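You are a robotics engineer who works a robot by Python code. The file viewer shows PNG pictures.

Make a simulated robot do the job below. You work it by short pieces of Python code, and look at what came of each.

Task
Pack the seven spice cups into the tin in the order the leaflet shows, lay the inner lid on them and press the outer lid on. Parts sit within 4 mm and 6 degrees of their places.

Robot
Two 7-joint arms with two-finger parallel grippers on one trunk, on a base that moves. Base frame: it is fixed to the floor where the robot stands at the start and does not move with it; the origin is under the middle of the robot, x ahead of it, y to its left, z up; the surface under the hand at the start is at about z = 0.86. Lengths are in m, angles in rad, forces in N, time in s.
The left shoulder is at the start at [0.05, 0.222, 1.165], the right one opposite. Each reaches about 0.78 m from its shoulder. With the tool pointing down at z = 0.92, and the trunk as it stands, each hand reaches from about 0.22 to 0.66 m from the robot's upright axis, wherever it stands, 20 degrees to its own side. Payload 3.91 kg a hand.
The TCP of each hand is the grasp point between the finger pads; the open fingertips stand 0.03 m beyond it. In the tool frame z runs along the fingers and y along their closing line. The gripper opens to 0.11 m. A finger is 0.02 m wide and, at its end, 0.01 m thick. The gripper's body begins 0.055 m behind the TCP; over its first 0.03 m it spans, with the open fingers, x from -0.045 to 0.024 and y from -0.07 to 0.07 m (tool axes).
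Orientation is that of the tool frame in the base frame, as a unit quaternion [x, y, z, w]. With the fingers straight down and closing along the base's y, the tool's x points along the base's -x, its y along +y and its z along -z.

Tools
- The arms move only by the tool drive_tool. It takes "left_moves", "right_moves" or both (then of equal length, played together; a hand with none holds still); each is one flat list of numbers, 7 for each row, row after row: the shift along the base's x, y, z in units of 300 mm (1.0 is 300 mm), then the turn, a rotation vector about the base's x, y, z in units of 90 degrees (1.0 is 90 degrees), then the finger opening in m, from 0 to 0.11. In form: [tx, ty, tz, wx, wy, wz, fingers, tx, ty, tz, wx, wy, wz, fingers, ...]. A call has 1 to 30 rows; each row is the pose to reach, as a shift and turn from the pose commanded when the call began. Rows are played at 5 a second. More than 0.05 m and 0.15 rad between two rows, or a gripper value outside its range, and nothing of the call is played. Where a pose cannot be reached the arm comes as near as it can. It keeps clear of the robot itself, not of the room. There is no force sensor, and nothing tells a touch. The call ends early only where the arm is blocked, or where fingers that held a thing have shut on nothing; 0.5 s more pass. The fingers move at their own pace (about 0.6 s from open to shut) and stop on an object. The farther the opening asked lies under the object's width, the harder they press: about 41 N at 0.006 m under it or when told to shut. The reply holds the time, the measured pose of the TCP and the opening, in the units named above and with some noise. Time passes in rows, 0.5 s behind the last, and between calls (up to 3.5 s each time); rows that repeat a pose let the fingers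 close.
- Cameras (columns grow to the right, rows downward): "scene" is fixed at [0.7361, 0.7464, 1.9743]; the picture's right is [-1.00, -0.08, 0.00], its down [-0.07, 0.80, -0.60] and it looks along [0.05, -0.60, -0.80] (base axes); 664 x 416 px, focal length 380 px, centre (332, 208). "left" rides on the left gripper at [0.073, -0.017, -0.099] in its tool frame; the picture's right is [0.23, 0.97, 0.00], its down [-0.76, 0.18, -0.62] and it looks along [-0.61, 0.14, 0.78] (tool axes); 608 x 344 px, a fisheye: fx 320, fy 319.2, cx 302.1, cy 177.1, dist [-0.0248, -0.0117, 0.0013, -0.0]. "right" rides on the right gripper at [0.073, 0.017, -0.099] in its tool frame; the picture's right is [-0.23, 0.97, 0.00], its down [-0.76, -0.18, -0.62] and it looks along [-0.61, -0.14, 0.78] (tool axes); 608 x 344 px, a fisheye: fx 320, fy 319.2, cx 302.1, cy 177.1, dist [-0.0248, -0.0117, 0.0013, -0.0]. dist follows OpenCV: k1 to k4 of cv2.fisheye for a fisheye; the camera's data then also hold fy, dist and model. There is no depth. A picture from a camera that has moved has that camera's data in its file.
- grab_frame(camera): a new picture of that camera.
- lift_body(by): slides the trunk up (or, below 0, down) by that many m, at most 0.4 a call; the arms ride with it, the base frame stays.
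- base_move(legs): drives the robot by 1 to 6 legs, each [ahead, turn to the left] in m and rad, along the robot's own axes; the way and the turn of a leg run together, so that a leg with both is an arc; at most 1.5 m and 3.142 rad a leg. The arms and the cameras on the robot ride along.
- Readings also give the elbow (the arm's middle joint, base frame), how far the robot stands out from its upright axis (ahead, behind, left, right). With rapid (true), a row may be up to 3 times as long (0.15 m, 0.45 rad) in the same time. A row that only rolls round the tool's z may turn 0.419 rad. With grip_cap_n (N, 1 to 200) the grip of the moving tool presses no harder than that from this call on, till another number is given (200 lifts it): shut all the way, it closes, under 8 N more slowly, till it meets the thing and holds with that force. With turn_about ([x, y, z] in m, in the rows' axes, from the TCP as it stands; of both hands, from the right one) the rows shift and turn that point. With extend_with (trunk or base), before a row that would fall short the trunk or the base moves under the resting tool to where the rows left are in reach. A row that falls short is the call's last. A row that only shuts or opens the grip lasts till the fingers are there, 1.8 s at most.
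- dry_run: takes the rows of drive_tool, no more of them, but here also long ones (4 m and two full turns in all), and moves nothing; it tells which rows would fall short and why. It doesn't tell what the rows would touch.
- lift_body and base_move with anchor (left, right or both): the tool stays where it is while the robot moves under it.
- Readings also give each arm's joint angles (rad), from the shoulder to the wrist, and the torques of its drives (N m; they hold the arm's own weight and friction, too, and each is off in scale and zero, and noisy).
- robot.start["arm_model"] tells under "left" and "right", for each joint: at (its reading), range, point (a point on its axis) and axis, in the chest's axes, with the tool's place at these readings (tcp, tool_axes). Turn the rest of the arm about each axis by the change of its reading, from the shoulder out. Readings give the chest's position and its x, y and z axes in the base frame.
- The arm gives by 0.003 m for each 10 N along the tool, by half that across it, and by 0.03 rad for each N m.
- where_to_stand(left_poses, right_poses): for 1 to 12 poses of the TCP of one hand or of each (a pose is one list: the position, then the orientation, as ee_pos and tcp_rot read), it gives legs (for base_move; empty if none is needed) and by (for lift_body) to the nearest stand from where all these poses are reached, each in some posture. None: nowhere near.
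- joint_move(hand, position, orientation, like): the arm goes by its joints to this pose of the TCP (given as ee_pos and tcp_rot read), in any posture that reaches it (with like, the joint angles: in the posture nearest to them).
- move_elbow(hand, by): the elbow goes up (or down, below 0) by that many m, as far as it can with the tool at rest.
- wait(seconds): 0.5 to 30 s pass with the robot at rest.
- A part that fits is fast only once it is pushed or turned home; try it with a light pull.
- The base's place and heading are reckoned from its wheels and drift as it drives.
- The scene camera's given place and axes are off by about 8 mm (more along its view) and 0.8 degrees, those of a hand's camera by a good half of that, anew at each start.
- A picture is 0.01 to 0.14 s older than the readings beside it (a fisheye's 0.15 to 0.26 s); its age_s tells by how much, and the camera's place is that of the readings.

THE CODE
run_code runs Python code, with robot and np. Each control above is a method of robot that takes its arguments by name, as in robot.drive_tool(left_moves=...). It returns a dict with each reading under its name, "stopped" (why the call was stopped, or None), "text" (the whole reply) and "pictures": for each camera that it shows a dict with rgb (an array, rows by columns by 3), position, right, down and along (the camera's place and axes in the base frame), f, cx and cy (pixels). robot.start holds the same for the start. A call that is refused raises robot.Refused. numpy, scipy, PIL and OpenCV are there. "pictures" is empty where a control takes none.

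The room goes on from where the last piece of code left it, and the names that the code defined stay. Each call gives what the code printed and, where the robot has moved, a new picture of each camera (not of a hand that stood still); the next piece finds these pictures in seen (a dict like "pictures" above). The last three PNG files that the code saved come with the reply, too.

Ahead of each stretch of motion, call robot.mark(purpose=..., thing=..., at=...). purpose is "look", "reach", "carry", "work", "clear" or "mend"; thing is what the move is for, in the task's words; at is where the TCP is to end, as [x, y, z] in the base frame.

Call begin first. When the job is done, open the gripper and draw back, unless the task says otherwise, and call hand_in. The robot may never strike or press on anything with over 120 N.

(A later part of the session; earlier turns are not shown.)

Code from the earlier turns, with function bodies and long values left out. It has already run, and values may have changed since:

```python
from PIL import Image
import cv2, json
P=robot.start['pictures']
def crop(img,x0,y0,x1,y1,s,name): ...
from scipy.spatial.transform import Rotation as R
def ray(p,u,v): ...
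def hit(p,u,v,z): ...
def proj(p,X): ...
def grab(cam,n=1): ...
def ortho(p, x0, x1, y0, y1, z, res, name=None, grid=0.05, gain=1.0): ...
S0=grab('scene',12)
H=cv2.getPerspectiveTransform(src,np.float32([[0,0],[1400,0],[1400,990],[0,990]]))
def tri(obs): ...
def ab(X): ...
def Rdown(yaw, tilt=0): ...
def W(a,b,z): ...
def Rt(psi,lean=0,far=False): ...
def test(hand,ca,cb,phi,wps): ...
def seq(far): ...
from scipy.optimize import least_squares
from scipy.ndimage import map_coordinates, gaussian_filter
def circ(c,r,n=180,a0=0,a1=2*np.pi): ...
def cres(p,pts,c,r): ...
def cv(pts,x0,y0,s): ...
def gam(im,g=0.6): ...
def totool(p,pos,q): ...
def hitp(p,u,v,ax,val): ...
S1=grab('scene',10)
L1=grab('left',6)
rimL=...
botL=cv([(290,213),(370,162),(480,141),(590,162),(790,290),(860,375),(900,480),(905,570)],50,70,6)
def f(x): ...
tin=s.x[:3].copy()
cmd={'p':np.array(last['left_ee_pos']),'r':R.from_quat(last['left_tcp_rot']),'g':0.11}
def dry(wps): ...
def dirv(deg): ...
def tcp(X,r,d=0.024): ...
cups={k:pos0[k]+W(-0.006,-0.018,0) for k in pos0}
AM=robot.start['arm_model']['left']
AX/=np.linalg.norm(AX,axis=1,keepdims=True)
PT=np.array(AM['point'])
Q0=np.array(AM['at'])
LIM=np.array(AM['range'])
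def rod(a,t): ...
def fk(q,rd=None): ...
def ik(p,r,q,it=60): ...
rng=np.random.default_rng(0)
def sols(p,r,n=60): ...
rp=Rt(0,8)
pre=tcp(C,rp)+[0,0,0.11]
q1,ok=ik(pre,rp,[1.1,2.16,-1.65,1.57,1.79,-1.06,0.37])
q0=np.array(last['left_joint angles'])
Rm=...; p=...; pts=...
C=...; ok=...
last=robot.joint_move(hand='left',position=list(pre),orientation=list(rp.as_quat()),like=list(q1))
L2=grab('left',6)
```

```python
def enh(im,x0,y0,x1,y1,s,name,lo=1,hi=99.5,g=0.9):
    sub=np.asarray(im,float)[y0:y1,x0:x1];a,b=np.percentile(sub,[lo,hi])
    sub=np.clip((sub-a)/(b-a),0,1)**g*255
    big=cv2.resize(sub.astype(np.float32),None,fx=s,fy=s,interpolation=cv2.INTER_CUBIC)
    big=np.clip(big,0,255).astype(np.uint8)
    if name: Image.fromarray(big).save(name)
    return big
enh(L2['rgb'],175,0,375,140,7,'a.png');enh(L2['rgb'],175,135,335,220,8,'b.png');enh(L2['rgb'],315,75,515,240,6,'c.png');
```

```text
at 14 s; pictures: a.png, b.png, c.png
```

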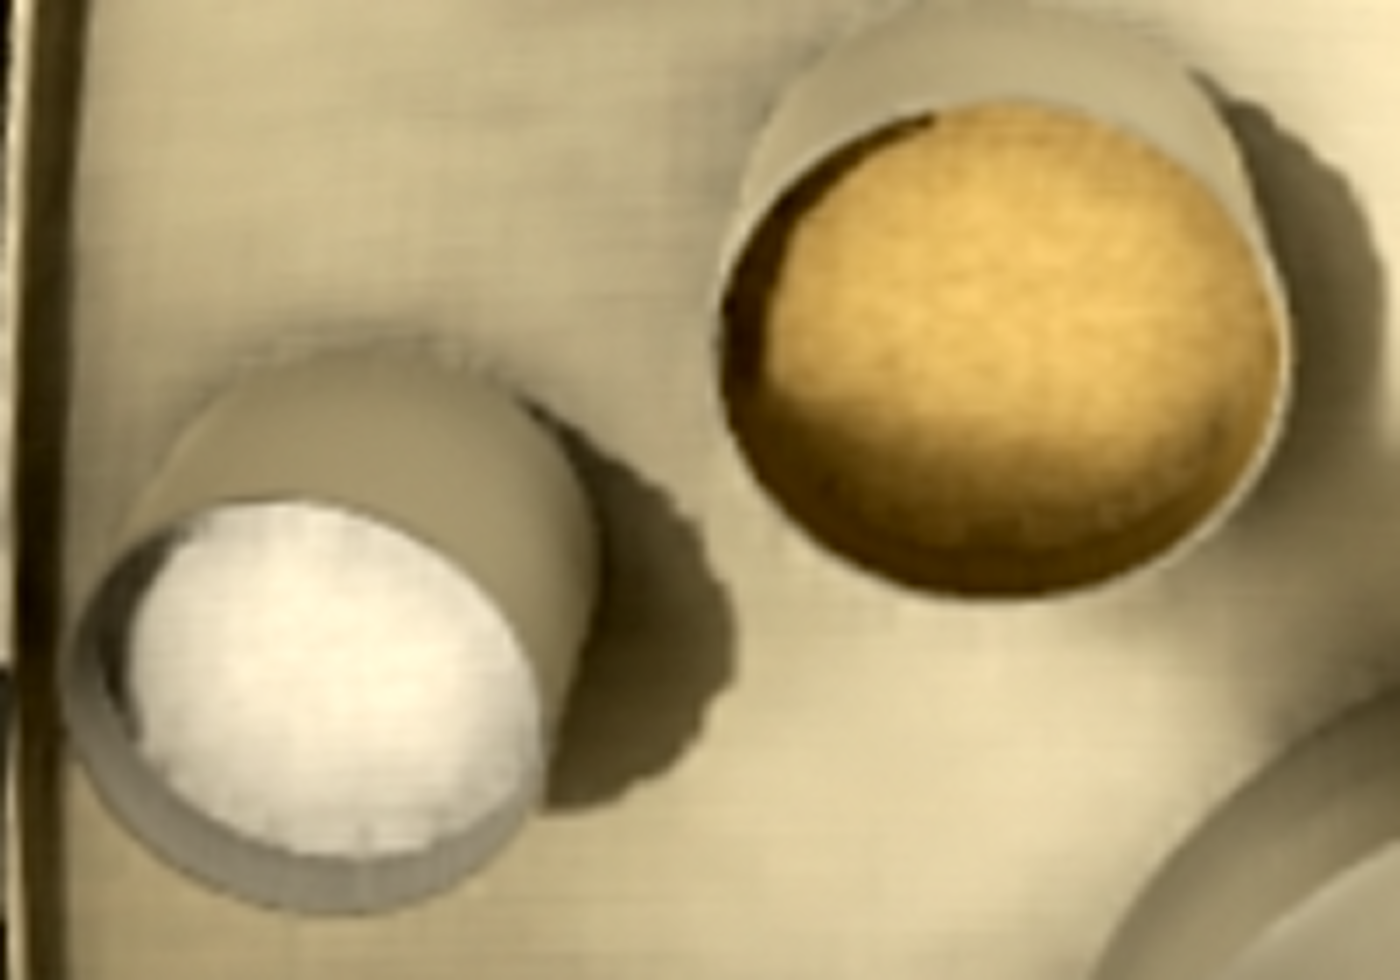

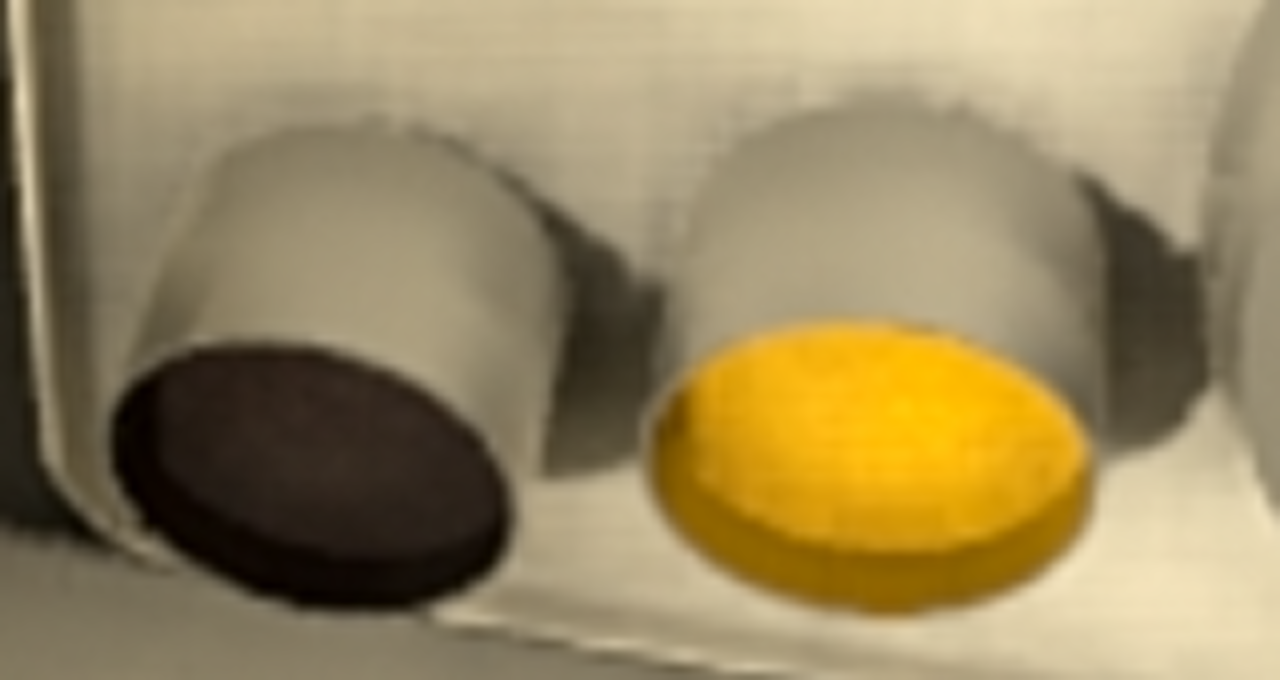

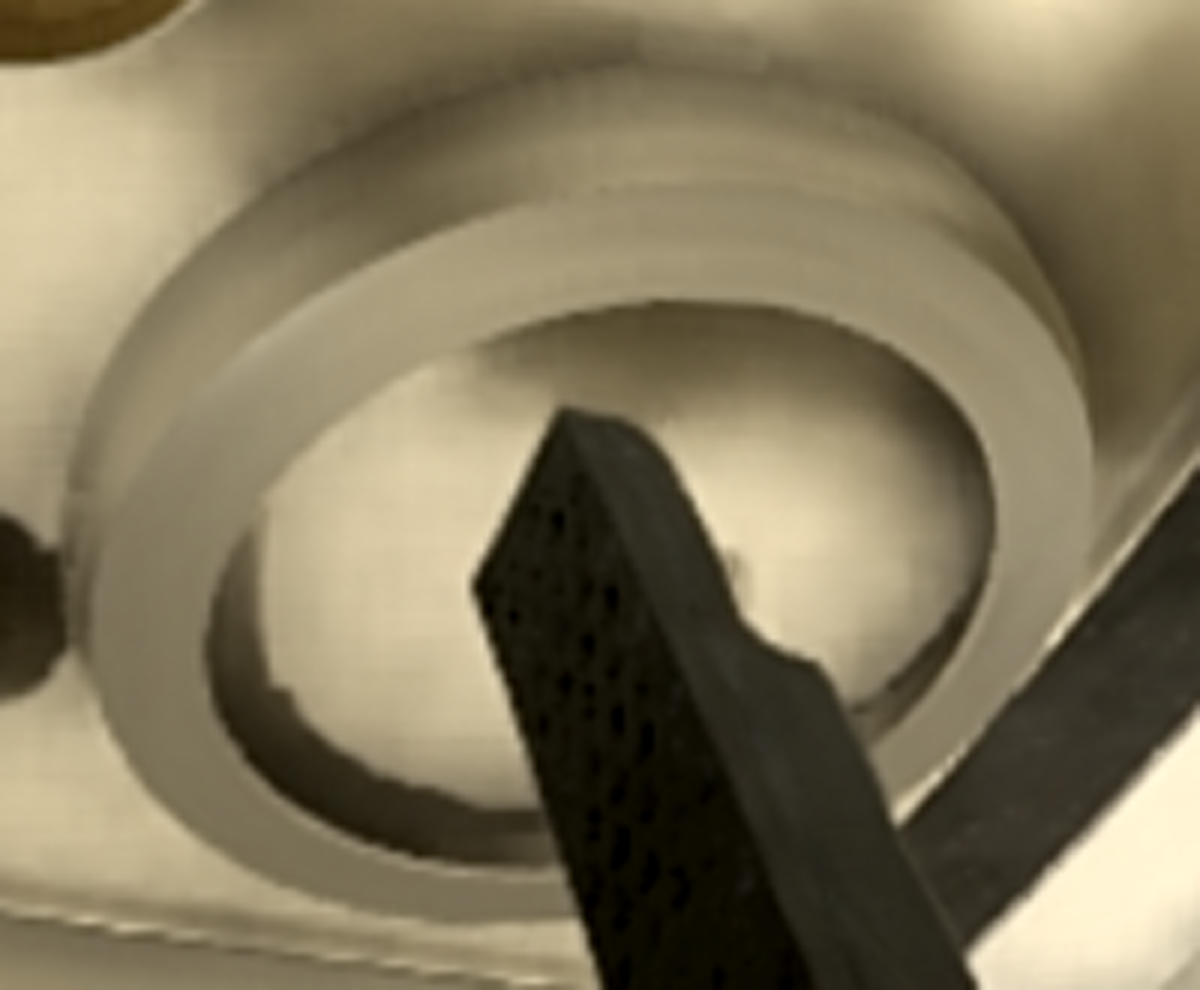

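```python
# nominal mount (tool axes)
def orth(M):
    u,_,vt=np.linalg.svd(M);return u@vt
def camR(p): return orth(np.stack([p['right'],p['down'],p['along']],1))
MR=orth(np.array(AM['tool_axes'])@camR(P['left']));MT=np.array([0.073,-0.0167,-0.0988])
print(MR.T)
def toolpose(p):
    Rm=camR(p)@MR.T;return np.array(p['position'])-Rm@MT,Rm
print(toolpose(L2)[0],pre,fk(last['left_joint angles'])[0],(R.from_matrix(toolpose(L2)[1])*rp.inv()).as_rotvec())
def mkcam(p,he,dv=np.zeros(6),tool=False):
    t,Rm=(np.zeros(3),np.eye(3)) if tool else toolpose(p)
    Rm=R.from_rotvec(dv[3:]).as_matrix()@Rm;t=t+dv[:3]
    C=Rm@R.from_rotvec(he[3:6]).as_matrix()@MR
    q=dict(p);q.update(position=t+Rm@(MT+he[:3]),right=C[:,0],down=C[:,1],along=C[:,2]);return q
V={'L1':L1,'L2':L2}
par={'he':np.zeros(6),'zc':np.array([0.86]),'ztin':np.array([0.912]),'rtin':np.array([0.0955]),'tin':tin[:2].copy(),'zrim':np.array([.905]),'ztray':np.array([.863]),'rcup':np.array([.028])}
for k in('tan','white','black','yellow'): par[k]=cups[k][:2].copy()
# circle obs: view, pts, xy key, z key, r key, dr, sigma px
CO=[('L1',rimL,'tin','ztin','rtin',-.0005,.5),('L1',botL,'tin','zc','rtin',0,.7),
('L2',cv([(1000,100),(900,117),(800,178),(740,260),(720,350),(745,460),(820,550),(920,593),(1010,599),(1120,577),(1220,505),(1270,420),(1278,335),(1245,240),(1170,155),(1090,113)],175,0,7),'tan','zrim','rcup',-.0008,.5),
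('L2',cv([(280,501),(370,518),(460,575),(520,660),(541,750),(510,840),(440,895),(350,914),(240,895),(140,835),(75,735),(68,640),(120,555),(190,517)],175,0,7),'white','zrim','rcup',-.0006,.7),
('L2',cv([(260,343),(170,360),(115,420),(130,500),(210,572),(300,604),(390,608),(470,583),(511,515),(480,440),(410,385),(330,352)],175,135,8),'black','zrim','rcup',-.0008,.5),
('L2',cv([(860,321),(760,335),(680,385),(652,455),(690,540),(780,597),(880,614),(980,598),(1060,548),(1092,470),(1050,395),(960,340)],175,135,8),'yellow','zrim','rcup',-.0008,.5),
('L2',cv([(290,350),(380,338),(460,360),(530,408),(580,480),(598,550)],175,0,7),'white','ztray','rcup',0,1.2),
('L2',cv([(290,128),(370,122),(450,145),(520,195),(562,260)],175,135,8),'black','ztray','rcup',0,1.2),
('L2',cv([(770,130),(880,98),(960,112),(1060,170),(1100,230)],175,135,8),'yellow','ztray','rcup',0,1.2)]
FO=[([.01,-.055,.03],(176.0,94.3),1.),([-.01,-.055,.03],(175.7,129.2),1.),([.01,.055,.03],(408.3,142.3),1.),([-.01,.055,.03],(393.2,172.0),1.)]
PO=[]  # point obs: key, view,(u,v),sigma
TO=[]  # tool-frame circle obs
EX=[lambda d:(d['zc'][0]-.86)/.004,lambda d:(d['ztray'][0]-d['zc'][0]-.003)/.002]
def solve(verbose=True):
    for v in V: par.setdefault('dv'+v,np.zeros(6))
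    keys=list(par);sz=[len(par[k]) for k in keys];ix=np.cumsum([0]+sz)
    un=lambda x:{k:x[ix[i]:ix[i+1]] for i,k in enumerate(keys)}
    def f(x,det=False):
        d=un(x);cams={v:mkcam(V[v],d['he'],d['dv'+v]) for v in V};res=[];nm=[]
        for v,pts,kc,kz,kr,dr,sg in CO:
            res.append(cres(cams[v],pts,np.r_[d[kc],d[kz]],d[kr][0]+dr)/sg);nm.append((v,kc,kz))
        ct=mkcam(L1,d['he'],tool=True)
        res.append(np.concatenate([(proj(ct,X)-uv)/sg for X,uv,sg in FO]));nm.append('fingers')
        for k,v,uv,sg in PO: res.append((proj(cams[v],d[k])-uv)/sg);nm.append((k,v))
        res.append(d['he']/np.r_[[.004]*3,[.008]*3]);nm.append('he')
        for v in V: res.append(d['dv'+v]/np.r_[[.0006]*3,[.002]*3]);nm.append('dv'+v)
        res.append(np.hstack([e(d) for e in EX]));nm.append('ex')
        return (nm,res) if det else np.concatenate(res)
    s=least_squares(f,np.concatenate([par[k] for k in keys]),x_scale=0.001,loss='soft_l1',f_scale=2.0)
    sd=un(np.sqrt(np.diag(np.linalg.pinv(s.jac.T@s.jac))));par.update(un(s.x))
    if verbose:
        for k in keys:
            if not k.startswith('dv') and not k.startswith('pt'): print(k,par[k],'+-',np.round(sd[k]*1000,1))
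        print([(n,round(float(np.sqrt(np.mean(r**2))),1)) for n,r in zip(*f(s.x,True))])
def cam(v): return mkcam(V[v],par['he'],par.get('dv'+v,np.zeros(6)))
solve()
ortho(cam('L1'),0.6,1.0,-0.5,-0.05,0.865,0.0005,'a.png',gain=1.8);ortho(cam('L2'),0.6,1.0,-0.5,-0.05,0.865,0.0005,'b.png',gain=1.8);
```

```text
[[ 0.2252  0.9743  0.0006]
 [-0.7625  0.1766 -0.6224]
 [-0.6066  0.1397  0.7827]]
[ 0.8346 -0.0884  1.0288] [ 0.8348 -0.0893  1.0288] [ 0.8345 -0.0888  1.0286] [-0.0048 -0.0015  0.0013]
he [ 0.0015  0.0045  0.0034  0.0019 -0.0055 -0.0054] +- [0.7 0.9 0.7 4.1 3.8 5.2]
zc [0.8601] +- [4.]
ztin [0.9102] +- [3.5]
rtin [0.0958] +- [1.3]
tin [ 0.4091 -0.6131] +- [2.5 4.2]
zrim [0.9037] +- [3.8]
ztray [0.8631] +- [4.5]
rcup [0.0291] +- [0.5]
tan [ 0.8417 -0.0792] +- [1.9 0.8]
white [ 0.8704 -0.1647] +- [2.4 2. ]
black [ 0.9811 -0.2126] +- [4.5 3. ]
yellow [ 0.9889 -0.1369] +- [4.5 1.8]
[(('L1', 'tin', 'ztin'), 0.4), (('L1', 'tin', 'zc'), 0.8), (('L2', 'tan', 'zrim'), 0.8), (('L2', 'white', 'zrim'), 0.7), (('L2', 'black', 'zrim'), 0.8), (('L2', 'yellow', 'zrim'), 0.6), (('L2', 'white', 'ztray'), 0.7), (('L2', 'black', 'ztray'), 0.2), (('L2', 'yellow', 'ztray'), 0.7), ('fingers', 0.9), ('he', 0.7), ('dvL1', 0.1), ('dvL2', 0.1), ('ex', 0.0)]
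at 14 s; pictures: a.png, b.png
```

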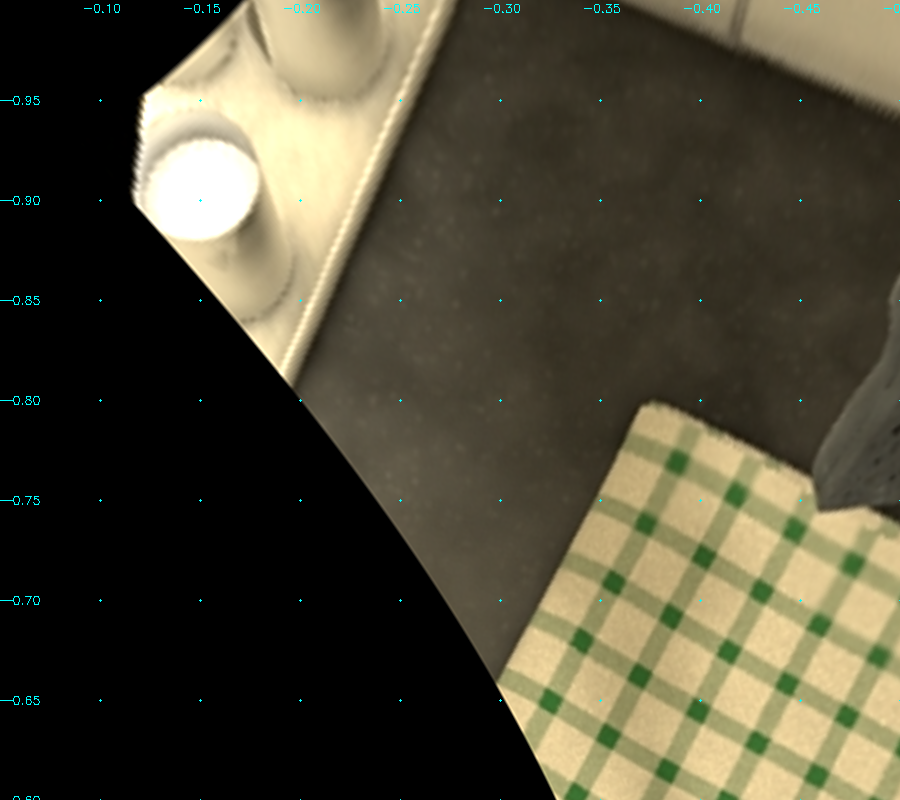

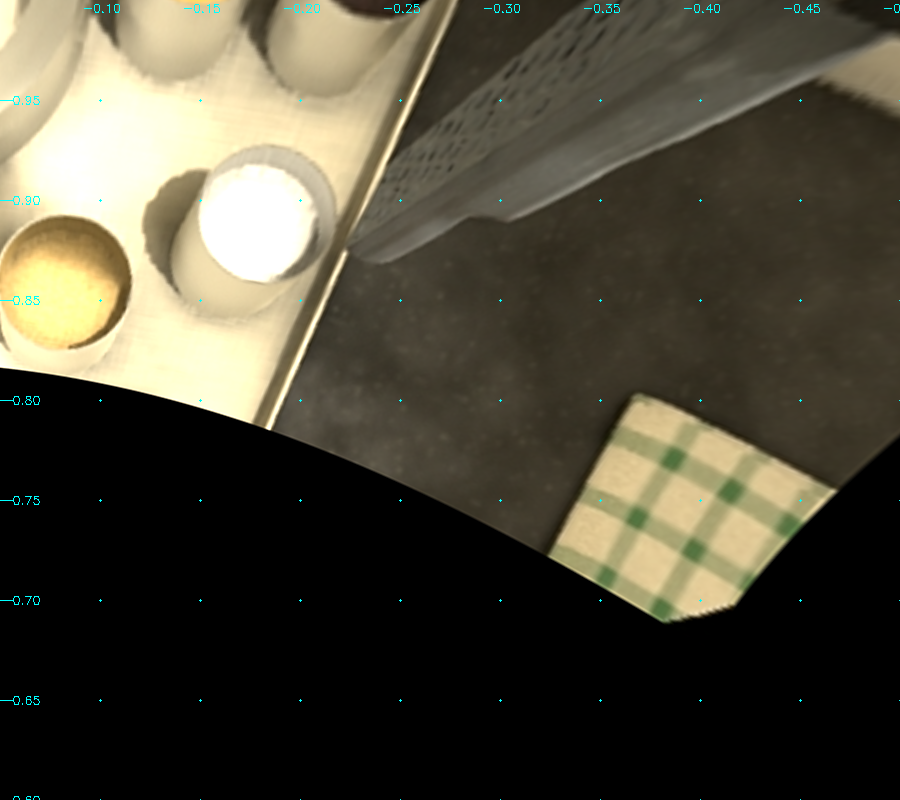

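```python
from scipy.ndimage import maximum_filter
def towelpts(v,z=0.868):
    c=cam(v);res=0.0005;x0,x1,y0,y1=0.38,0.85,-0.62,-0.18
    im=ortho(c,x0,x1,y0,y1,z,res,None,grid=0,gain=1.5).astype(float)
    r_=gaussian_filter(im[...,0],5);g_=gaussian_filter(im[...,1],5);big=gaussian_filter(im[...,0],20)
    sc=np.log((g_+3)/(r_+3))
    pk=np.argwhere((sc==maximum_filter(sc,31))&(sc>0.15))
    out=[]
    rs=gaussian_filter(im[...,0],3);rb=gaussian_filter(im[...,0],7)
    for i,j in pk:
        if min(i,j)<45 or i>im.shape[0]-45 or j>im.shape[1]-45: continue
        t=np.linspace(0,2*np.pi,48);ring=map_coordinates(rs,[i+26*np.cos(t),j+26*np.sin(t)],order=1)
        if ring.min()<1.25*rs[i,j]: continue
        w=rb[i-5:i+6,j-5:j+6];di,dj=np.unravel_index(w.argmin(),w.shape);i+=di-5;j+=dj-5
        fi=i+0.5*(rb[i-1,j]-rb[i+1,j])/(rb[i-1,j]-2*rb[i,j]+rb[i+1,j]);fj=j+0.5*(rb[i,j-1]-rb[i,j+1])/(rb[i,j-1]-2*rb[i,j]+rb[i,j+1])
        X=np.array([x1-fi*res,y1-fj*res,z]);out.append((X,proj(c,X)))
    return out
TP={}
def addtowel(v,maxpts=24):
    for X,uv in towelpts(v):
        key=None
        for k,(Y,l) in TP.items():
            if np.linalg.norm(X-Y)<0.011: key=k
        if key is None: key='pt%d'%len(TP);TP[key]=(X,[])
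        TP[key][1].append((v,uv))
    PO[:]=[o for o in PO if not o[0].startswith('pt')]
    for k,(X,l) in TP.items():
        if len(l)>1 and (k in par or sum(kk.startswith('pt') for kk in par)<maxpts):
            par.setdefault(k,X.copy())
            for v_,uv in l: PO.append((k,v_,uv,0.4))
addtowel('L1');addtowel('L2');print(len(TP),len(PO));solve();print([par[k][2] for k in par if k.startswith('pt')])
Sm=(S0['rgb']+S1['rgb'])/2
im=cv2.warpPerspective(S0['rgb'].astype(np.float32),H,(1400,990),flags=cv2.INTER_CUBIC)
enh(im,520,180,880,540,3,'a.png');
```

```text
40 8
he [ 0.0015  0.0044  0.0034  0.0014 -0.0054 -0.0052] +- [0.6 0.8 0.7 3.7 3.8 4. ]
zc [0.8601] +- [4.]
ztin [0.9102] +- [3.5]
rtin [0.0958] +- [1.3]
tin [ 0.4092 -0.613 ] +- [2.5 4.1]
zrim [0.9037] +- [3.8]
ztray [0.8631] +- [4.5]
rcup [0.029] +- [0.5]
tan [ 0.8417 -0.0791] +- [1.9 0.8]
white [ 0.8704 -0.1646] +- [2.4 2. ]
black [ 0.981  -0.2126] +- [4.4 3. ]
yellow [ 0.9888 -0.1369] +- [4.5 1.8]
[(('L1', 'tin', 'ztin'), 0.4), (('L1', 'tin', 'zc'), 0.8), (('L2', 'tan', 'zrim'), 0.8), (('L2', 'white', 'zrim'), 0.7), (('L2', 'black', 'zrim'), 0.8), (('L2', 'yellow', 'zrim'), 0.6), (('L2', 'white', 'ztray'), 0.7), (('L2', 'black', 'ztray'), 0.2), (('L2', 'yellow', 'ztray'), 0.7), ('fingers', 0.9), (('pt0', 'L1'), 0.1), (('pt0', 'L2'), 0.1), (('pt1', 'L1'), 0.0), (('pt1', 'L2'), 0.0), (('pt2', 'L1'), 0.1), (('pt2', 'L2'), 0.1), (('pt4', 'L1'), 0.0), (('pt4', 'L2'), 0.0), ('he', 0.7), ('dvL1', 0.1), ('dvL2', 0.1), ('ex', 0.0)]
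[np.float64(0.8626797109237674), np.float64(0.8623885704316312), np.float64(0.8604968717746726), np.float64(0.8602348687828157)]
at 14 s; pictures: a.png
```

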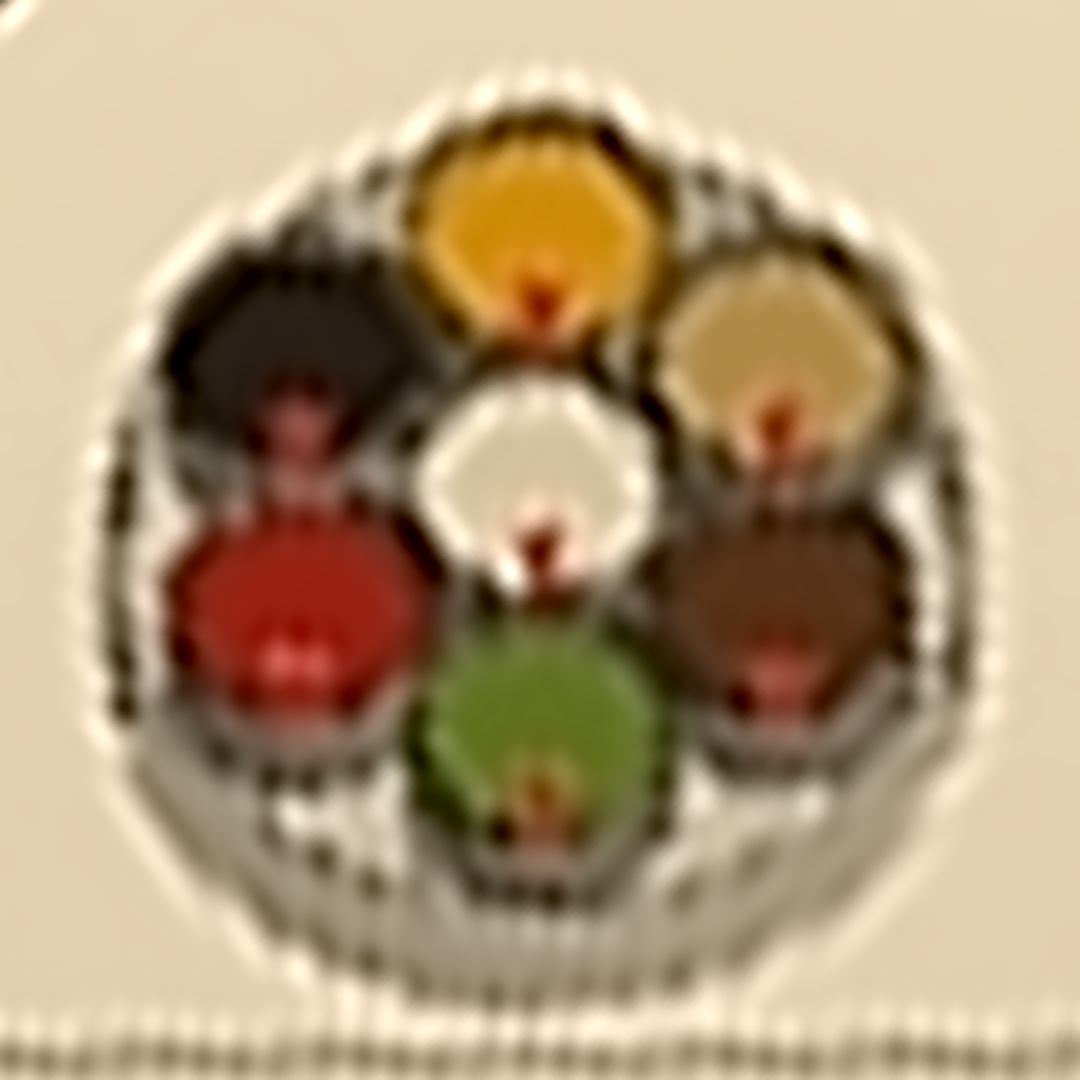

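```python
from scipy.spatial.transform import Slerp
def plan(wps,v=0.04,w=0.12,blend=0.03,acc=0.012,vend=0.006,start=None):
    """wps: list of (p,r,g). Smooth rows through rounded corners."""
    st=start or (cmd['p'],cmd['r'],cmd['g'])
    pts=[st]+list(wps);S=[0]
    for a,b in zip(pts,pts[1:]): S.append(S[-1]+max(np.linalg.norm(b[0]-a[0]),(b[1]*a[1].inv()).magnitude()*v/w,1e-4))
    S=np.array(S);Ltot=S[-1];Pp=np.array([p[0] for p in pts]);sl=Slerp(S,R.concatenate([p[1] for p in pts]));G=[p[2] for p in pts]
    ss=np.linspace(0,Ltot,2000);vel=np.minimum(v,np.minimum(np.sqrt(0.006**2+2*acc*ss),np.sqrt(vend**2+2*acc*0.7*(Ltot-ss))))
    T=np.r_[0,np.cumsum(np.diff(ss)/vel[1:])];n=max(1,int(np.ceil(T[-1])));out=[]
    for s in np.interp(np.linspace(0,T[-1],n+1)[1:],T,ss):
        h=min(blend,s,Ltot-s);k=np.linspace(s-h,s+h,15)
        out.append((np.array([np.interp(k,S,Pp[:,i]).mean() for i in range(3)]),sl(min(s,Ltot)),float(np.interp(s,S,G))))
    return out
def flat(rows):
    o=[]
    for p,r,g in rows: o+=[float(x) for x in np.r_[(p-cmd['p'])/0.3,(r*cmd['r'].inv()).as_rotvec()/(np.pi/2),g]]
    return o
def chk(rows):
    if len(rows)>30: rows=[rows[i] for i in np.unique(np.linspace(0,len(rows)-1,30).round().astype(int))]
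    return robot.dry_run(left_moves=flat(rows))['text']
def go(rows,check=True,**kw):
    global last
    assert len(rows)<=30,len(rows)
    if check:
        t=chk(rows)
        if 'every row' not in t: raise RuntimeError(t)
    last=robot.drive_tool(left_moves=flat(rows),**kw)
    cmd.update(p=rows[-1][0].copy(),r=rows[-1][1],g=rows[-1][2])
    print(len(rows),'rows; stopped:',last['stopped'],'| err mm',np.round((np.array(last['left_ee_pos'])-cmd['p'])*1000,1),'deg',np.round(np.degrees((R.from_quat(last['left_tcp_rot'])*cmd['r'].inv()).as_rotvec()),2),'grip',last['left_grip_width'],'\n q',last['left_joint angles'],'elbow',ab(np.array(last['left_elbow'])),'chest',last['chest position'],'\n tq',last['left_joint torques'])
    if last['stopped']: print(last['text']);raise RuntimeError('stopped')
    return last
def snap(name,n=5):
    V[name]=grab('left',n);V[name]['cmd']=(cmd['p'].copy(),cmd['r']);V[name]['rd']={k:v for k,v in last.items() if k!='pictures'}
    t,Rm=toolpose(V[name]);print(name,'cam-pose err',np.round((t-cmd['p'])*1000,1),'fk err',np.round((fk(last['left_joint angles'])[0]-cmd['p'])*1000,1))
    return V[name]
def tipto(X,r): return np.array(X)-r.apply([0,0,0.03])
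def gpose(xy,ztip,r,depth):
    # pad centre line passes through the cup axis half way down the overlap
    p=tipto([xy[0],xy[1],ztip],r);ax=r.apply([0,0,1]);p[:2]+=ax[:2]/abs(ax[2])*depth/2;return p
G=gpose(par['tan'],par['zrim'][0]-0.018,rp,0.018)
go(plan([(G+[0,0,0.035],rp,0.082)]))
snap('L3');enh(V['L3']['rgb'],150,20,470,260,4,'a.png');
```

```text
5 rows; stopped: None | err mm [ 0.4 -0.6  1.2] deg [-0.19  0.07  0.17] grip 0.0821 
 q [1.127, 2.243, -1.587, 1.614, 1.796, -1.072, 0.354] elbow [0.512 0.337 1.236] chest [0.1558, -0.065, 1.1657] 
 tq [-1.07, 5.92, 6.31, -1.24, -0.07, 0.17, 0.03]
L3 cam-pose err [ 0.6  0.2 -0.4] fk err [0.  0.1 0.3]
at 15 s; pictures: scene, left, a.png
```

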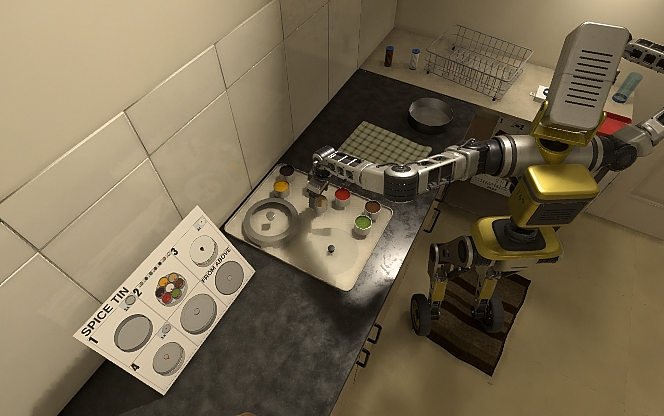

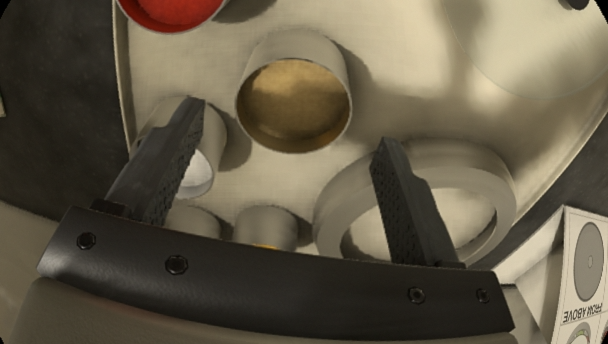

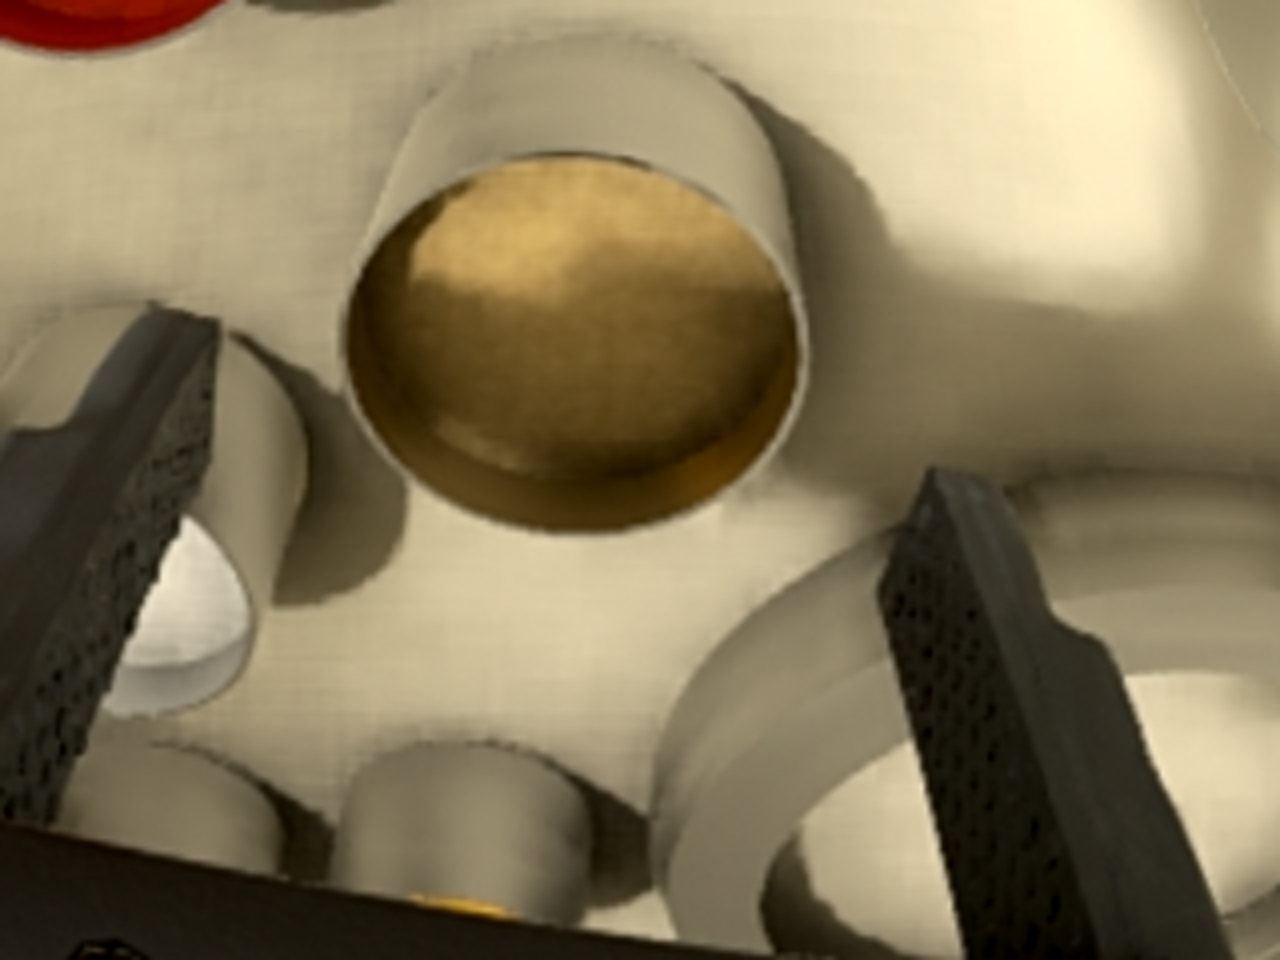

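```python
CO+=[('L3',cv([(570,153),(490,167),(420,205),(368,263),(347,340),(365,415),(420,482),(500,522),(585,534),(670,519),(745,470),(790,405),(798,330),(775,260),(720,203),(650,167)],150,20,4),'tan','zrim','rcup',-.0008,.5),
('L3',cv([(183,515),(225,555),(250,610),(243,670),(200,705),(140,715)],150,20,4),'white','zrim','rcup',-.0008,.7),
('L3',cv([(500,45),(600,33),(690,57),(740,97),(775,155)],150,20,4),'tan','ztray','rcup',0,1.2),
('L3',cv([(240,342),(285,390),(307,450)],150,20,4),'white','ztray','rcup',0,1.2),
('L3',cv([(390,752),(460,741),(530,752),(575,785)],150,20,4),'yellow','ztray','rcup',0,1.2)]
q=cv([(221,321),(211,463),(929,467),(877,594)],150,20,4)
FO+=[([.01,-.041,.03],q[0],1.),([-.01,-.041,.03],q[1],1.),([.01,.041,.03],q[2],1.),([-.01,.041,.03],q[3],1.)]
par['red']=cups['red'][:2].copy()
CO+=[('L3',np.r_[cv([(5,38),(80,52),(160,38),(220,3)],150,20,4),[[119,2],[131,18]]],'red','zrim','rcup',-.0008,1.5)]
solve()
```

```text
he [ 0.0013  0.0042  0.0035 -0.0001 -0.0028 -0.0057] +- [0.5 0.7 0.6 3.4 3.3 3.6]
zc [0.8605] +- [2.6]
ztin [0.9105] +- [2.4]
rtin [0.0953] +- [0.9]
tin [ 0.4101 -0.6112] +- [2. 3.]
zrim [0.904] +- [1.9]
ztray [0.8636] +- [2.3]
rcup [0.029] +- [0.3]
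tan [ 0.8411 -0.0792] +- [1.1 0.5]
white [ 0.8699 -0.164 ] +- [1.4 1.3]
black [ 0.9798 -0.2117] +- [2.7 2. ]
yellow [ 0.9876 -0.1363] +- [2.7 1.3]
red [ 0.7603 -0.1166] +- [0.7 1. ]
[(('L1', 'tin', 'ztin'), 0.5), (('L1', 'tin', 'zc'), 0.8), (('L2', 'tan', 'zrim'), 0.8), (('L2', 'white', 'zrim'), 0.7), (('L2', 'black', 'zrim'), 1.0), (('L2', 'yellow', 'zrim'), 0.6), (('L2', 'white', 'ztray'), 0.7), (('L2', 'black', 'ztray'), 0.2), (('L2', 'yellow', 'ztray'), 0.7), (('L3', 'tan', 'zrim'), 1.1), (('L3', 'white', 'zrim'), 0.5), (('L3', 'tan', 'ztray'), 0.5), (('L3', 'white', 'ztray'), 0.3), (('L3', 'yellow', 'ztray'), 0.4), (('L3', 'red', 'zrim'), 0.2), ('fingers', 0.9), (('pt0', 'L1'), 0.0), (('pt0', 'L2'), 0.0), (('pt1', 'L1'), 0.0), (('pt1', 'L2'), 0.0), (('pt2', 'L1'), 0.1), (('pt2', 'L2'), 0.1), (('pt4', 'L1'), 0.1), (('pt4', 'L2'), 0.1), ('he', 0.7), ('dvL1', 0.1), ('dvL2', 0.4), ('dvL3', 0.4), ('ex', 0.1)]
at 15 s; pictures: none, as the robot has not moved
```

```python
G=gpose(par['tan'],par['zrim'][0]-0.018,rp,0.018)
rows=plan([(G,rp,0.072)])+[(G,rp,0.05)]
go(rows,grip_cap_n=20)
snap('G1');enh(V['G1']['rgb'],170,60,430,250,5,'a.png')
RHO=0.062
def slot(al): return par['tin']+RHO*dirv(al)[:2]
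rq=Rt(-60,8);T=gpose(slot(-60),par['zrim'][0]-0.018,rq,0.018)
carry=plan([(G+[0,0,0.075],rp,0.05),(W(0.85,-0.08,G[2]+0.09),Rt(-28,8),0.05),(T+[0,0,0.075]-0.03*dirv(-60),rq,0.05)],blend=0.04)
print(len(carry),chk(carry))
```

```text
4 rows; stopped: None | err mm [-0.4 -1.1 -0.2] deg [-0.19  0.07  0.17] grip 0.0586 
 q [1.147, 2.199, -1.689, 1.602, 1.777, -0.976, 0.372] elbow [0.517 0.333 1.228] chest [0.1558, -0.065, 1.1656] 
 tq [-1.12, 5.75, 6.03, -1.55, -0.06, 0.09, 0.06]
G1 cam-pose err [-0.5 -0.6  1.1] fk err [ 0.1 -2.2  1.1]
24 every row is in reach
at 17 s; pictures: scene, left, a.png
```

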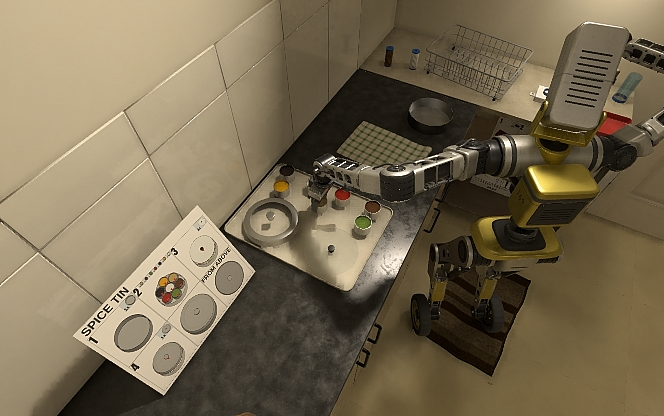

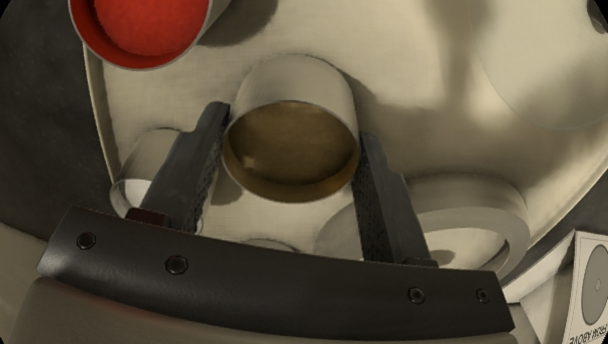

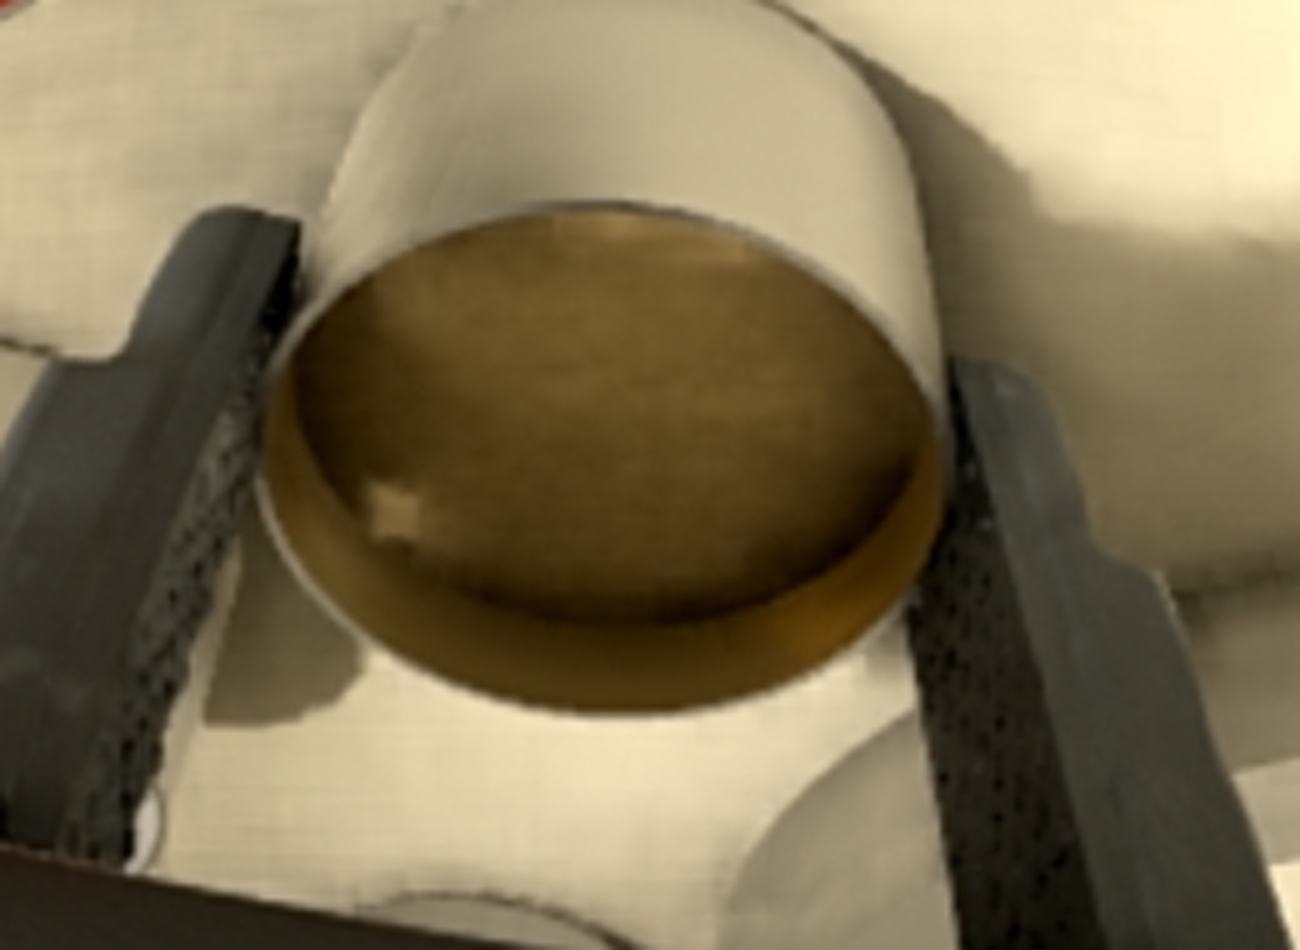

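```python
robot.mark(purpose='carry',thing='tan spice cup',at=[float(x) for x in T])
go(carry)
snap('C1');enh(V['C1']['rgb'],60,0,540,270,3,'a.png',g=0.7);enh(V['G1']['rgb'],60,0,240,90,6,'b.png');
```

```text
24 rows; stopped: None | err mm [1.2 0.5 1.2] deg [-0.11 -0.21  0.16] grip 0.0586 
 q [1.372, 0.361, -1.091, 1.021, 1.112, -1.688, 0.525] elbow [ 0.607 -0.115  1.116] chest [0.1558, -0.0651, 1.1661] 
 tq [16.1, 0.14, 5.69, 2.21, -0.08, 0.15, -0.06]
C1 cam-pose err [-0.8  0.5  0.8] fk err [ 0.1 -0.   0.9]
at 23 s; pictures: scene, left, a.png, b.png
```

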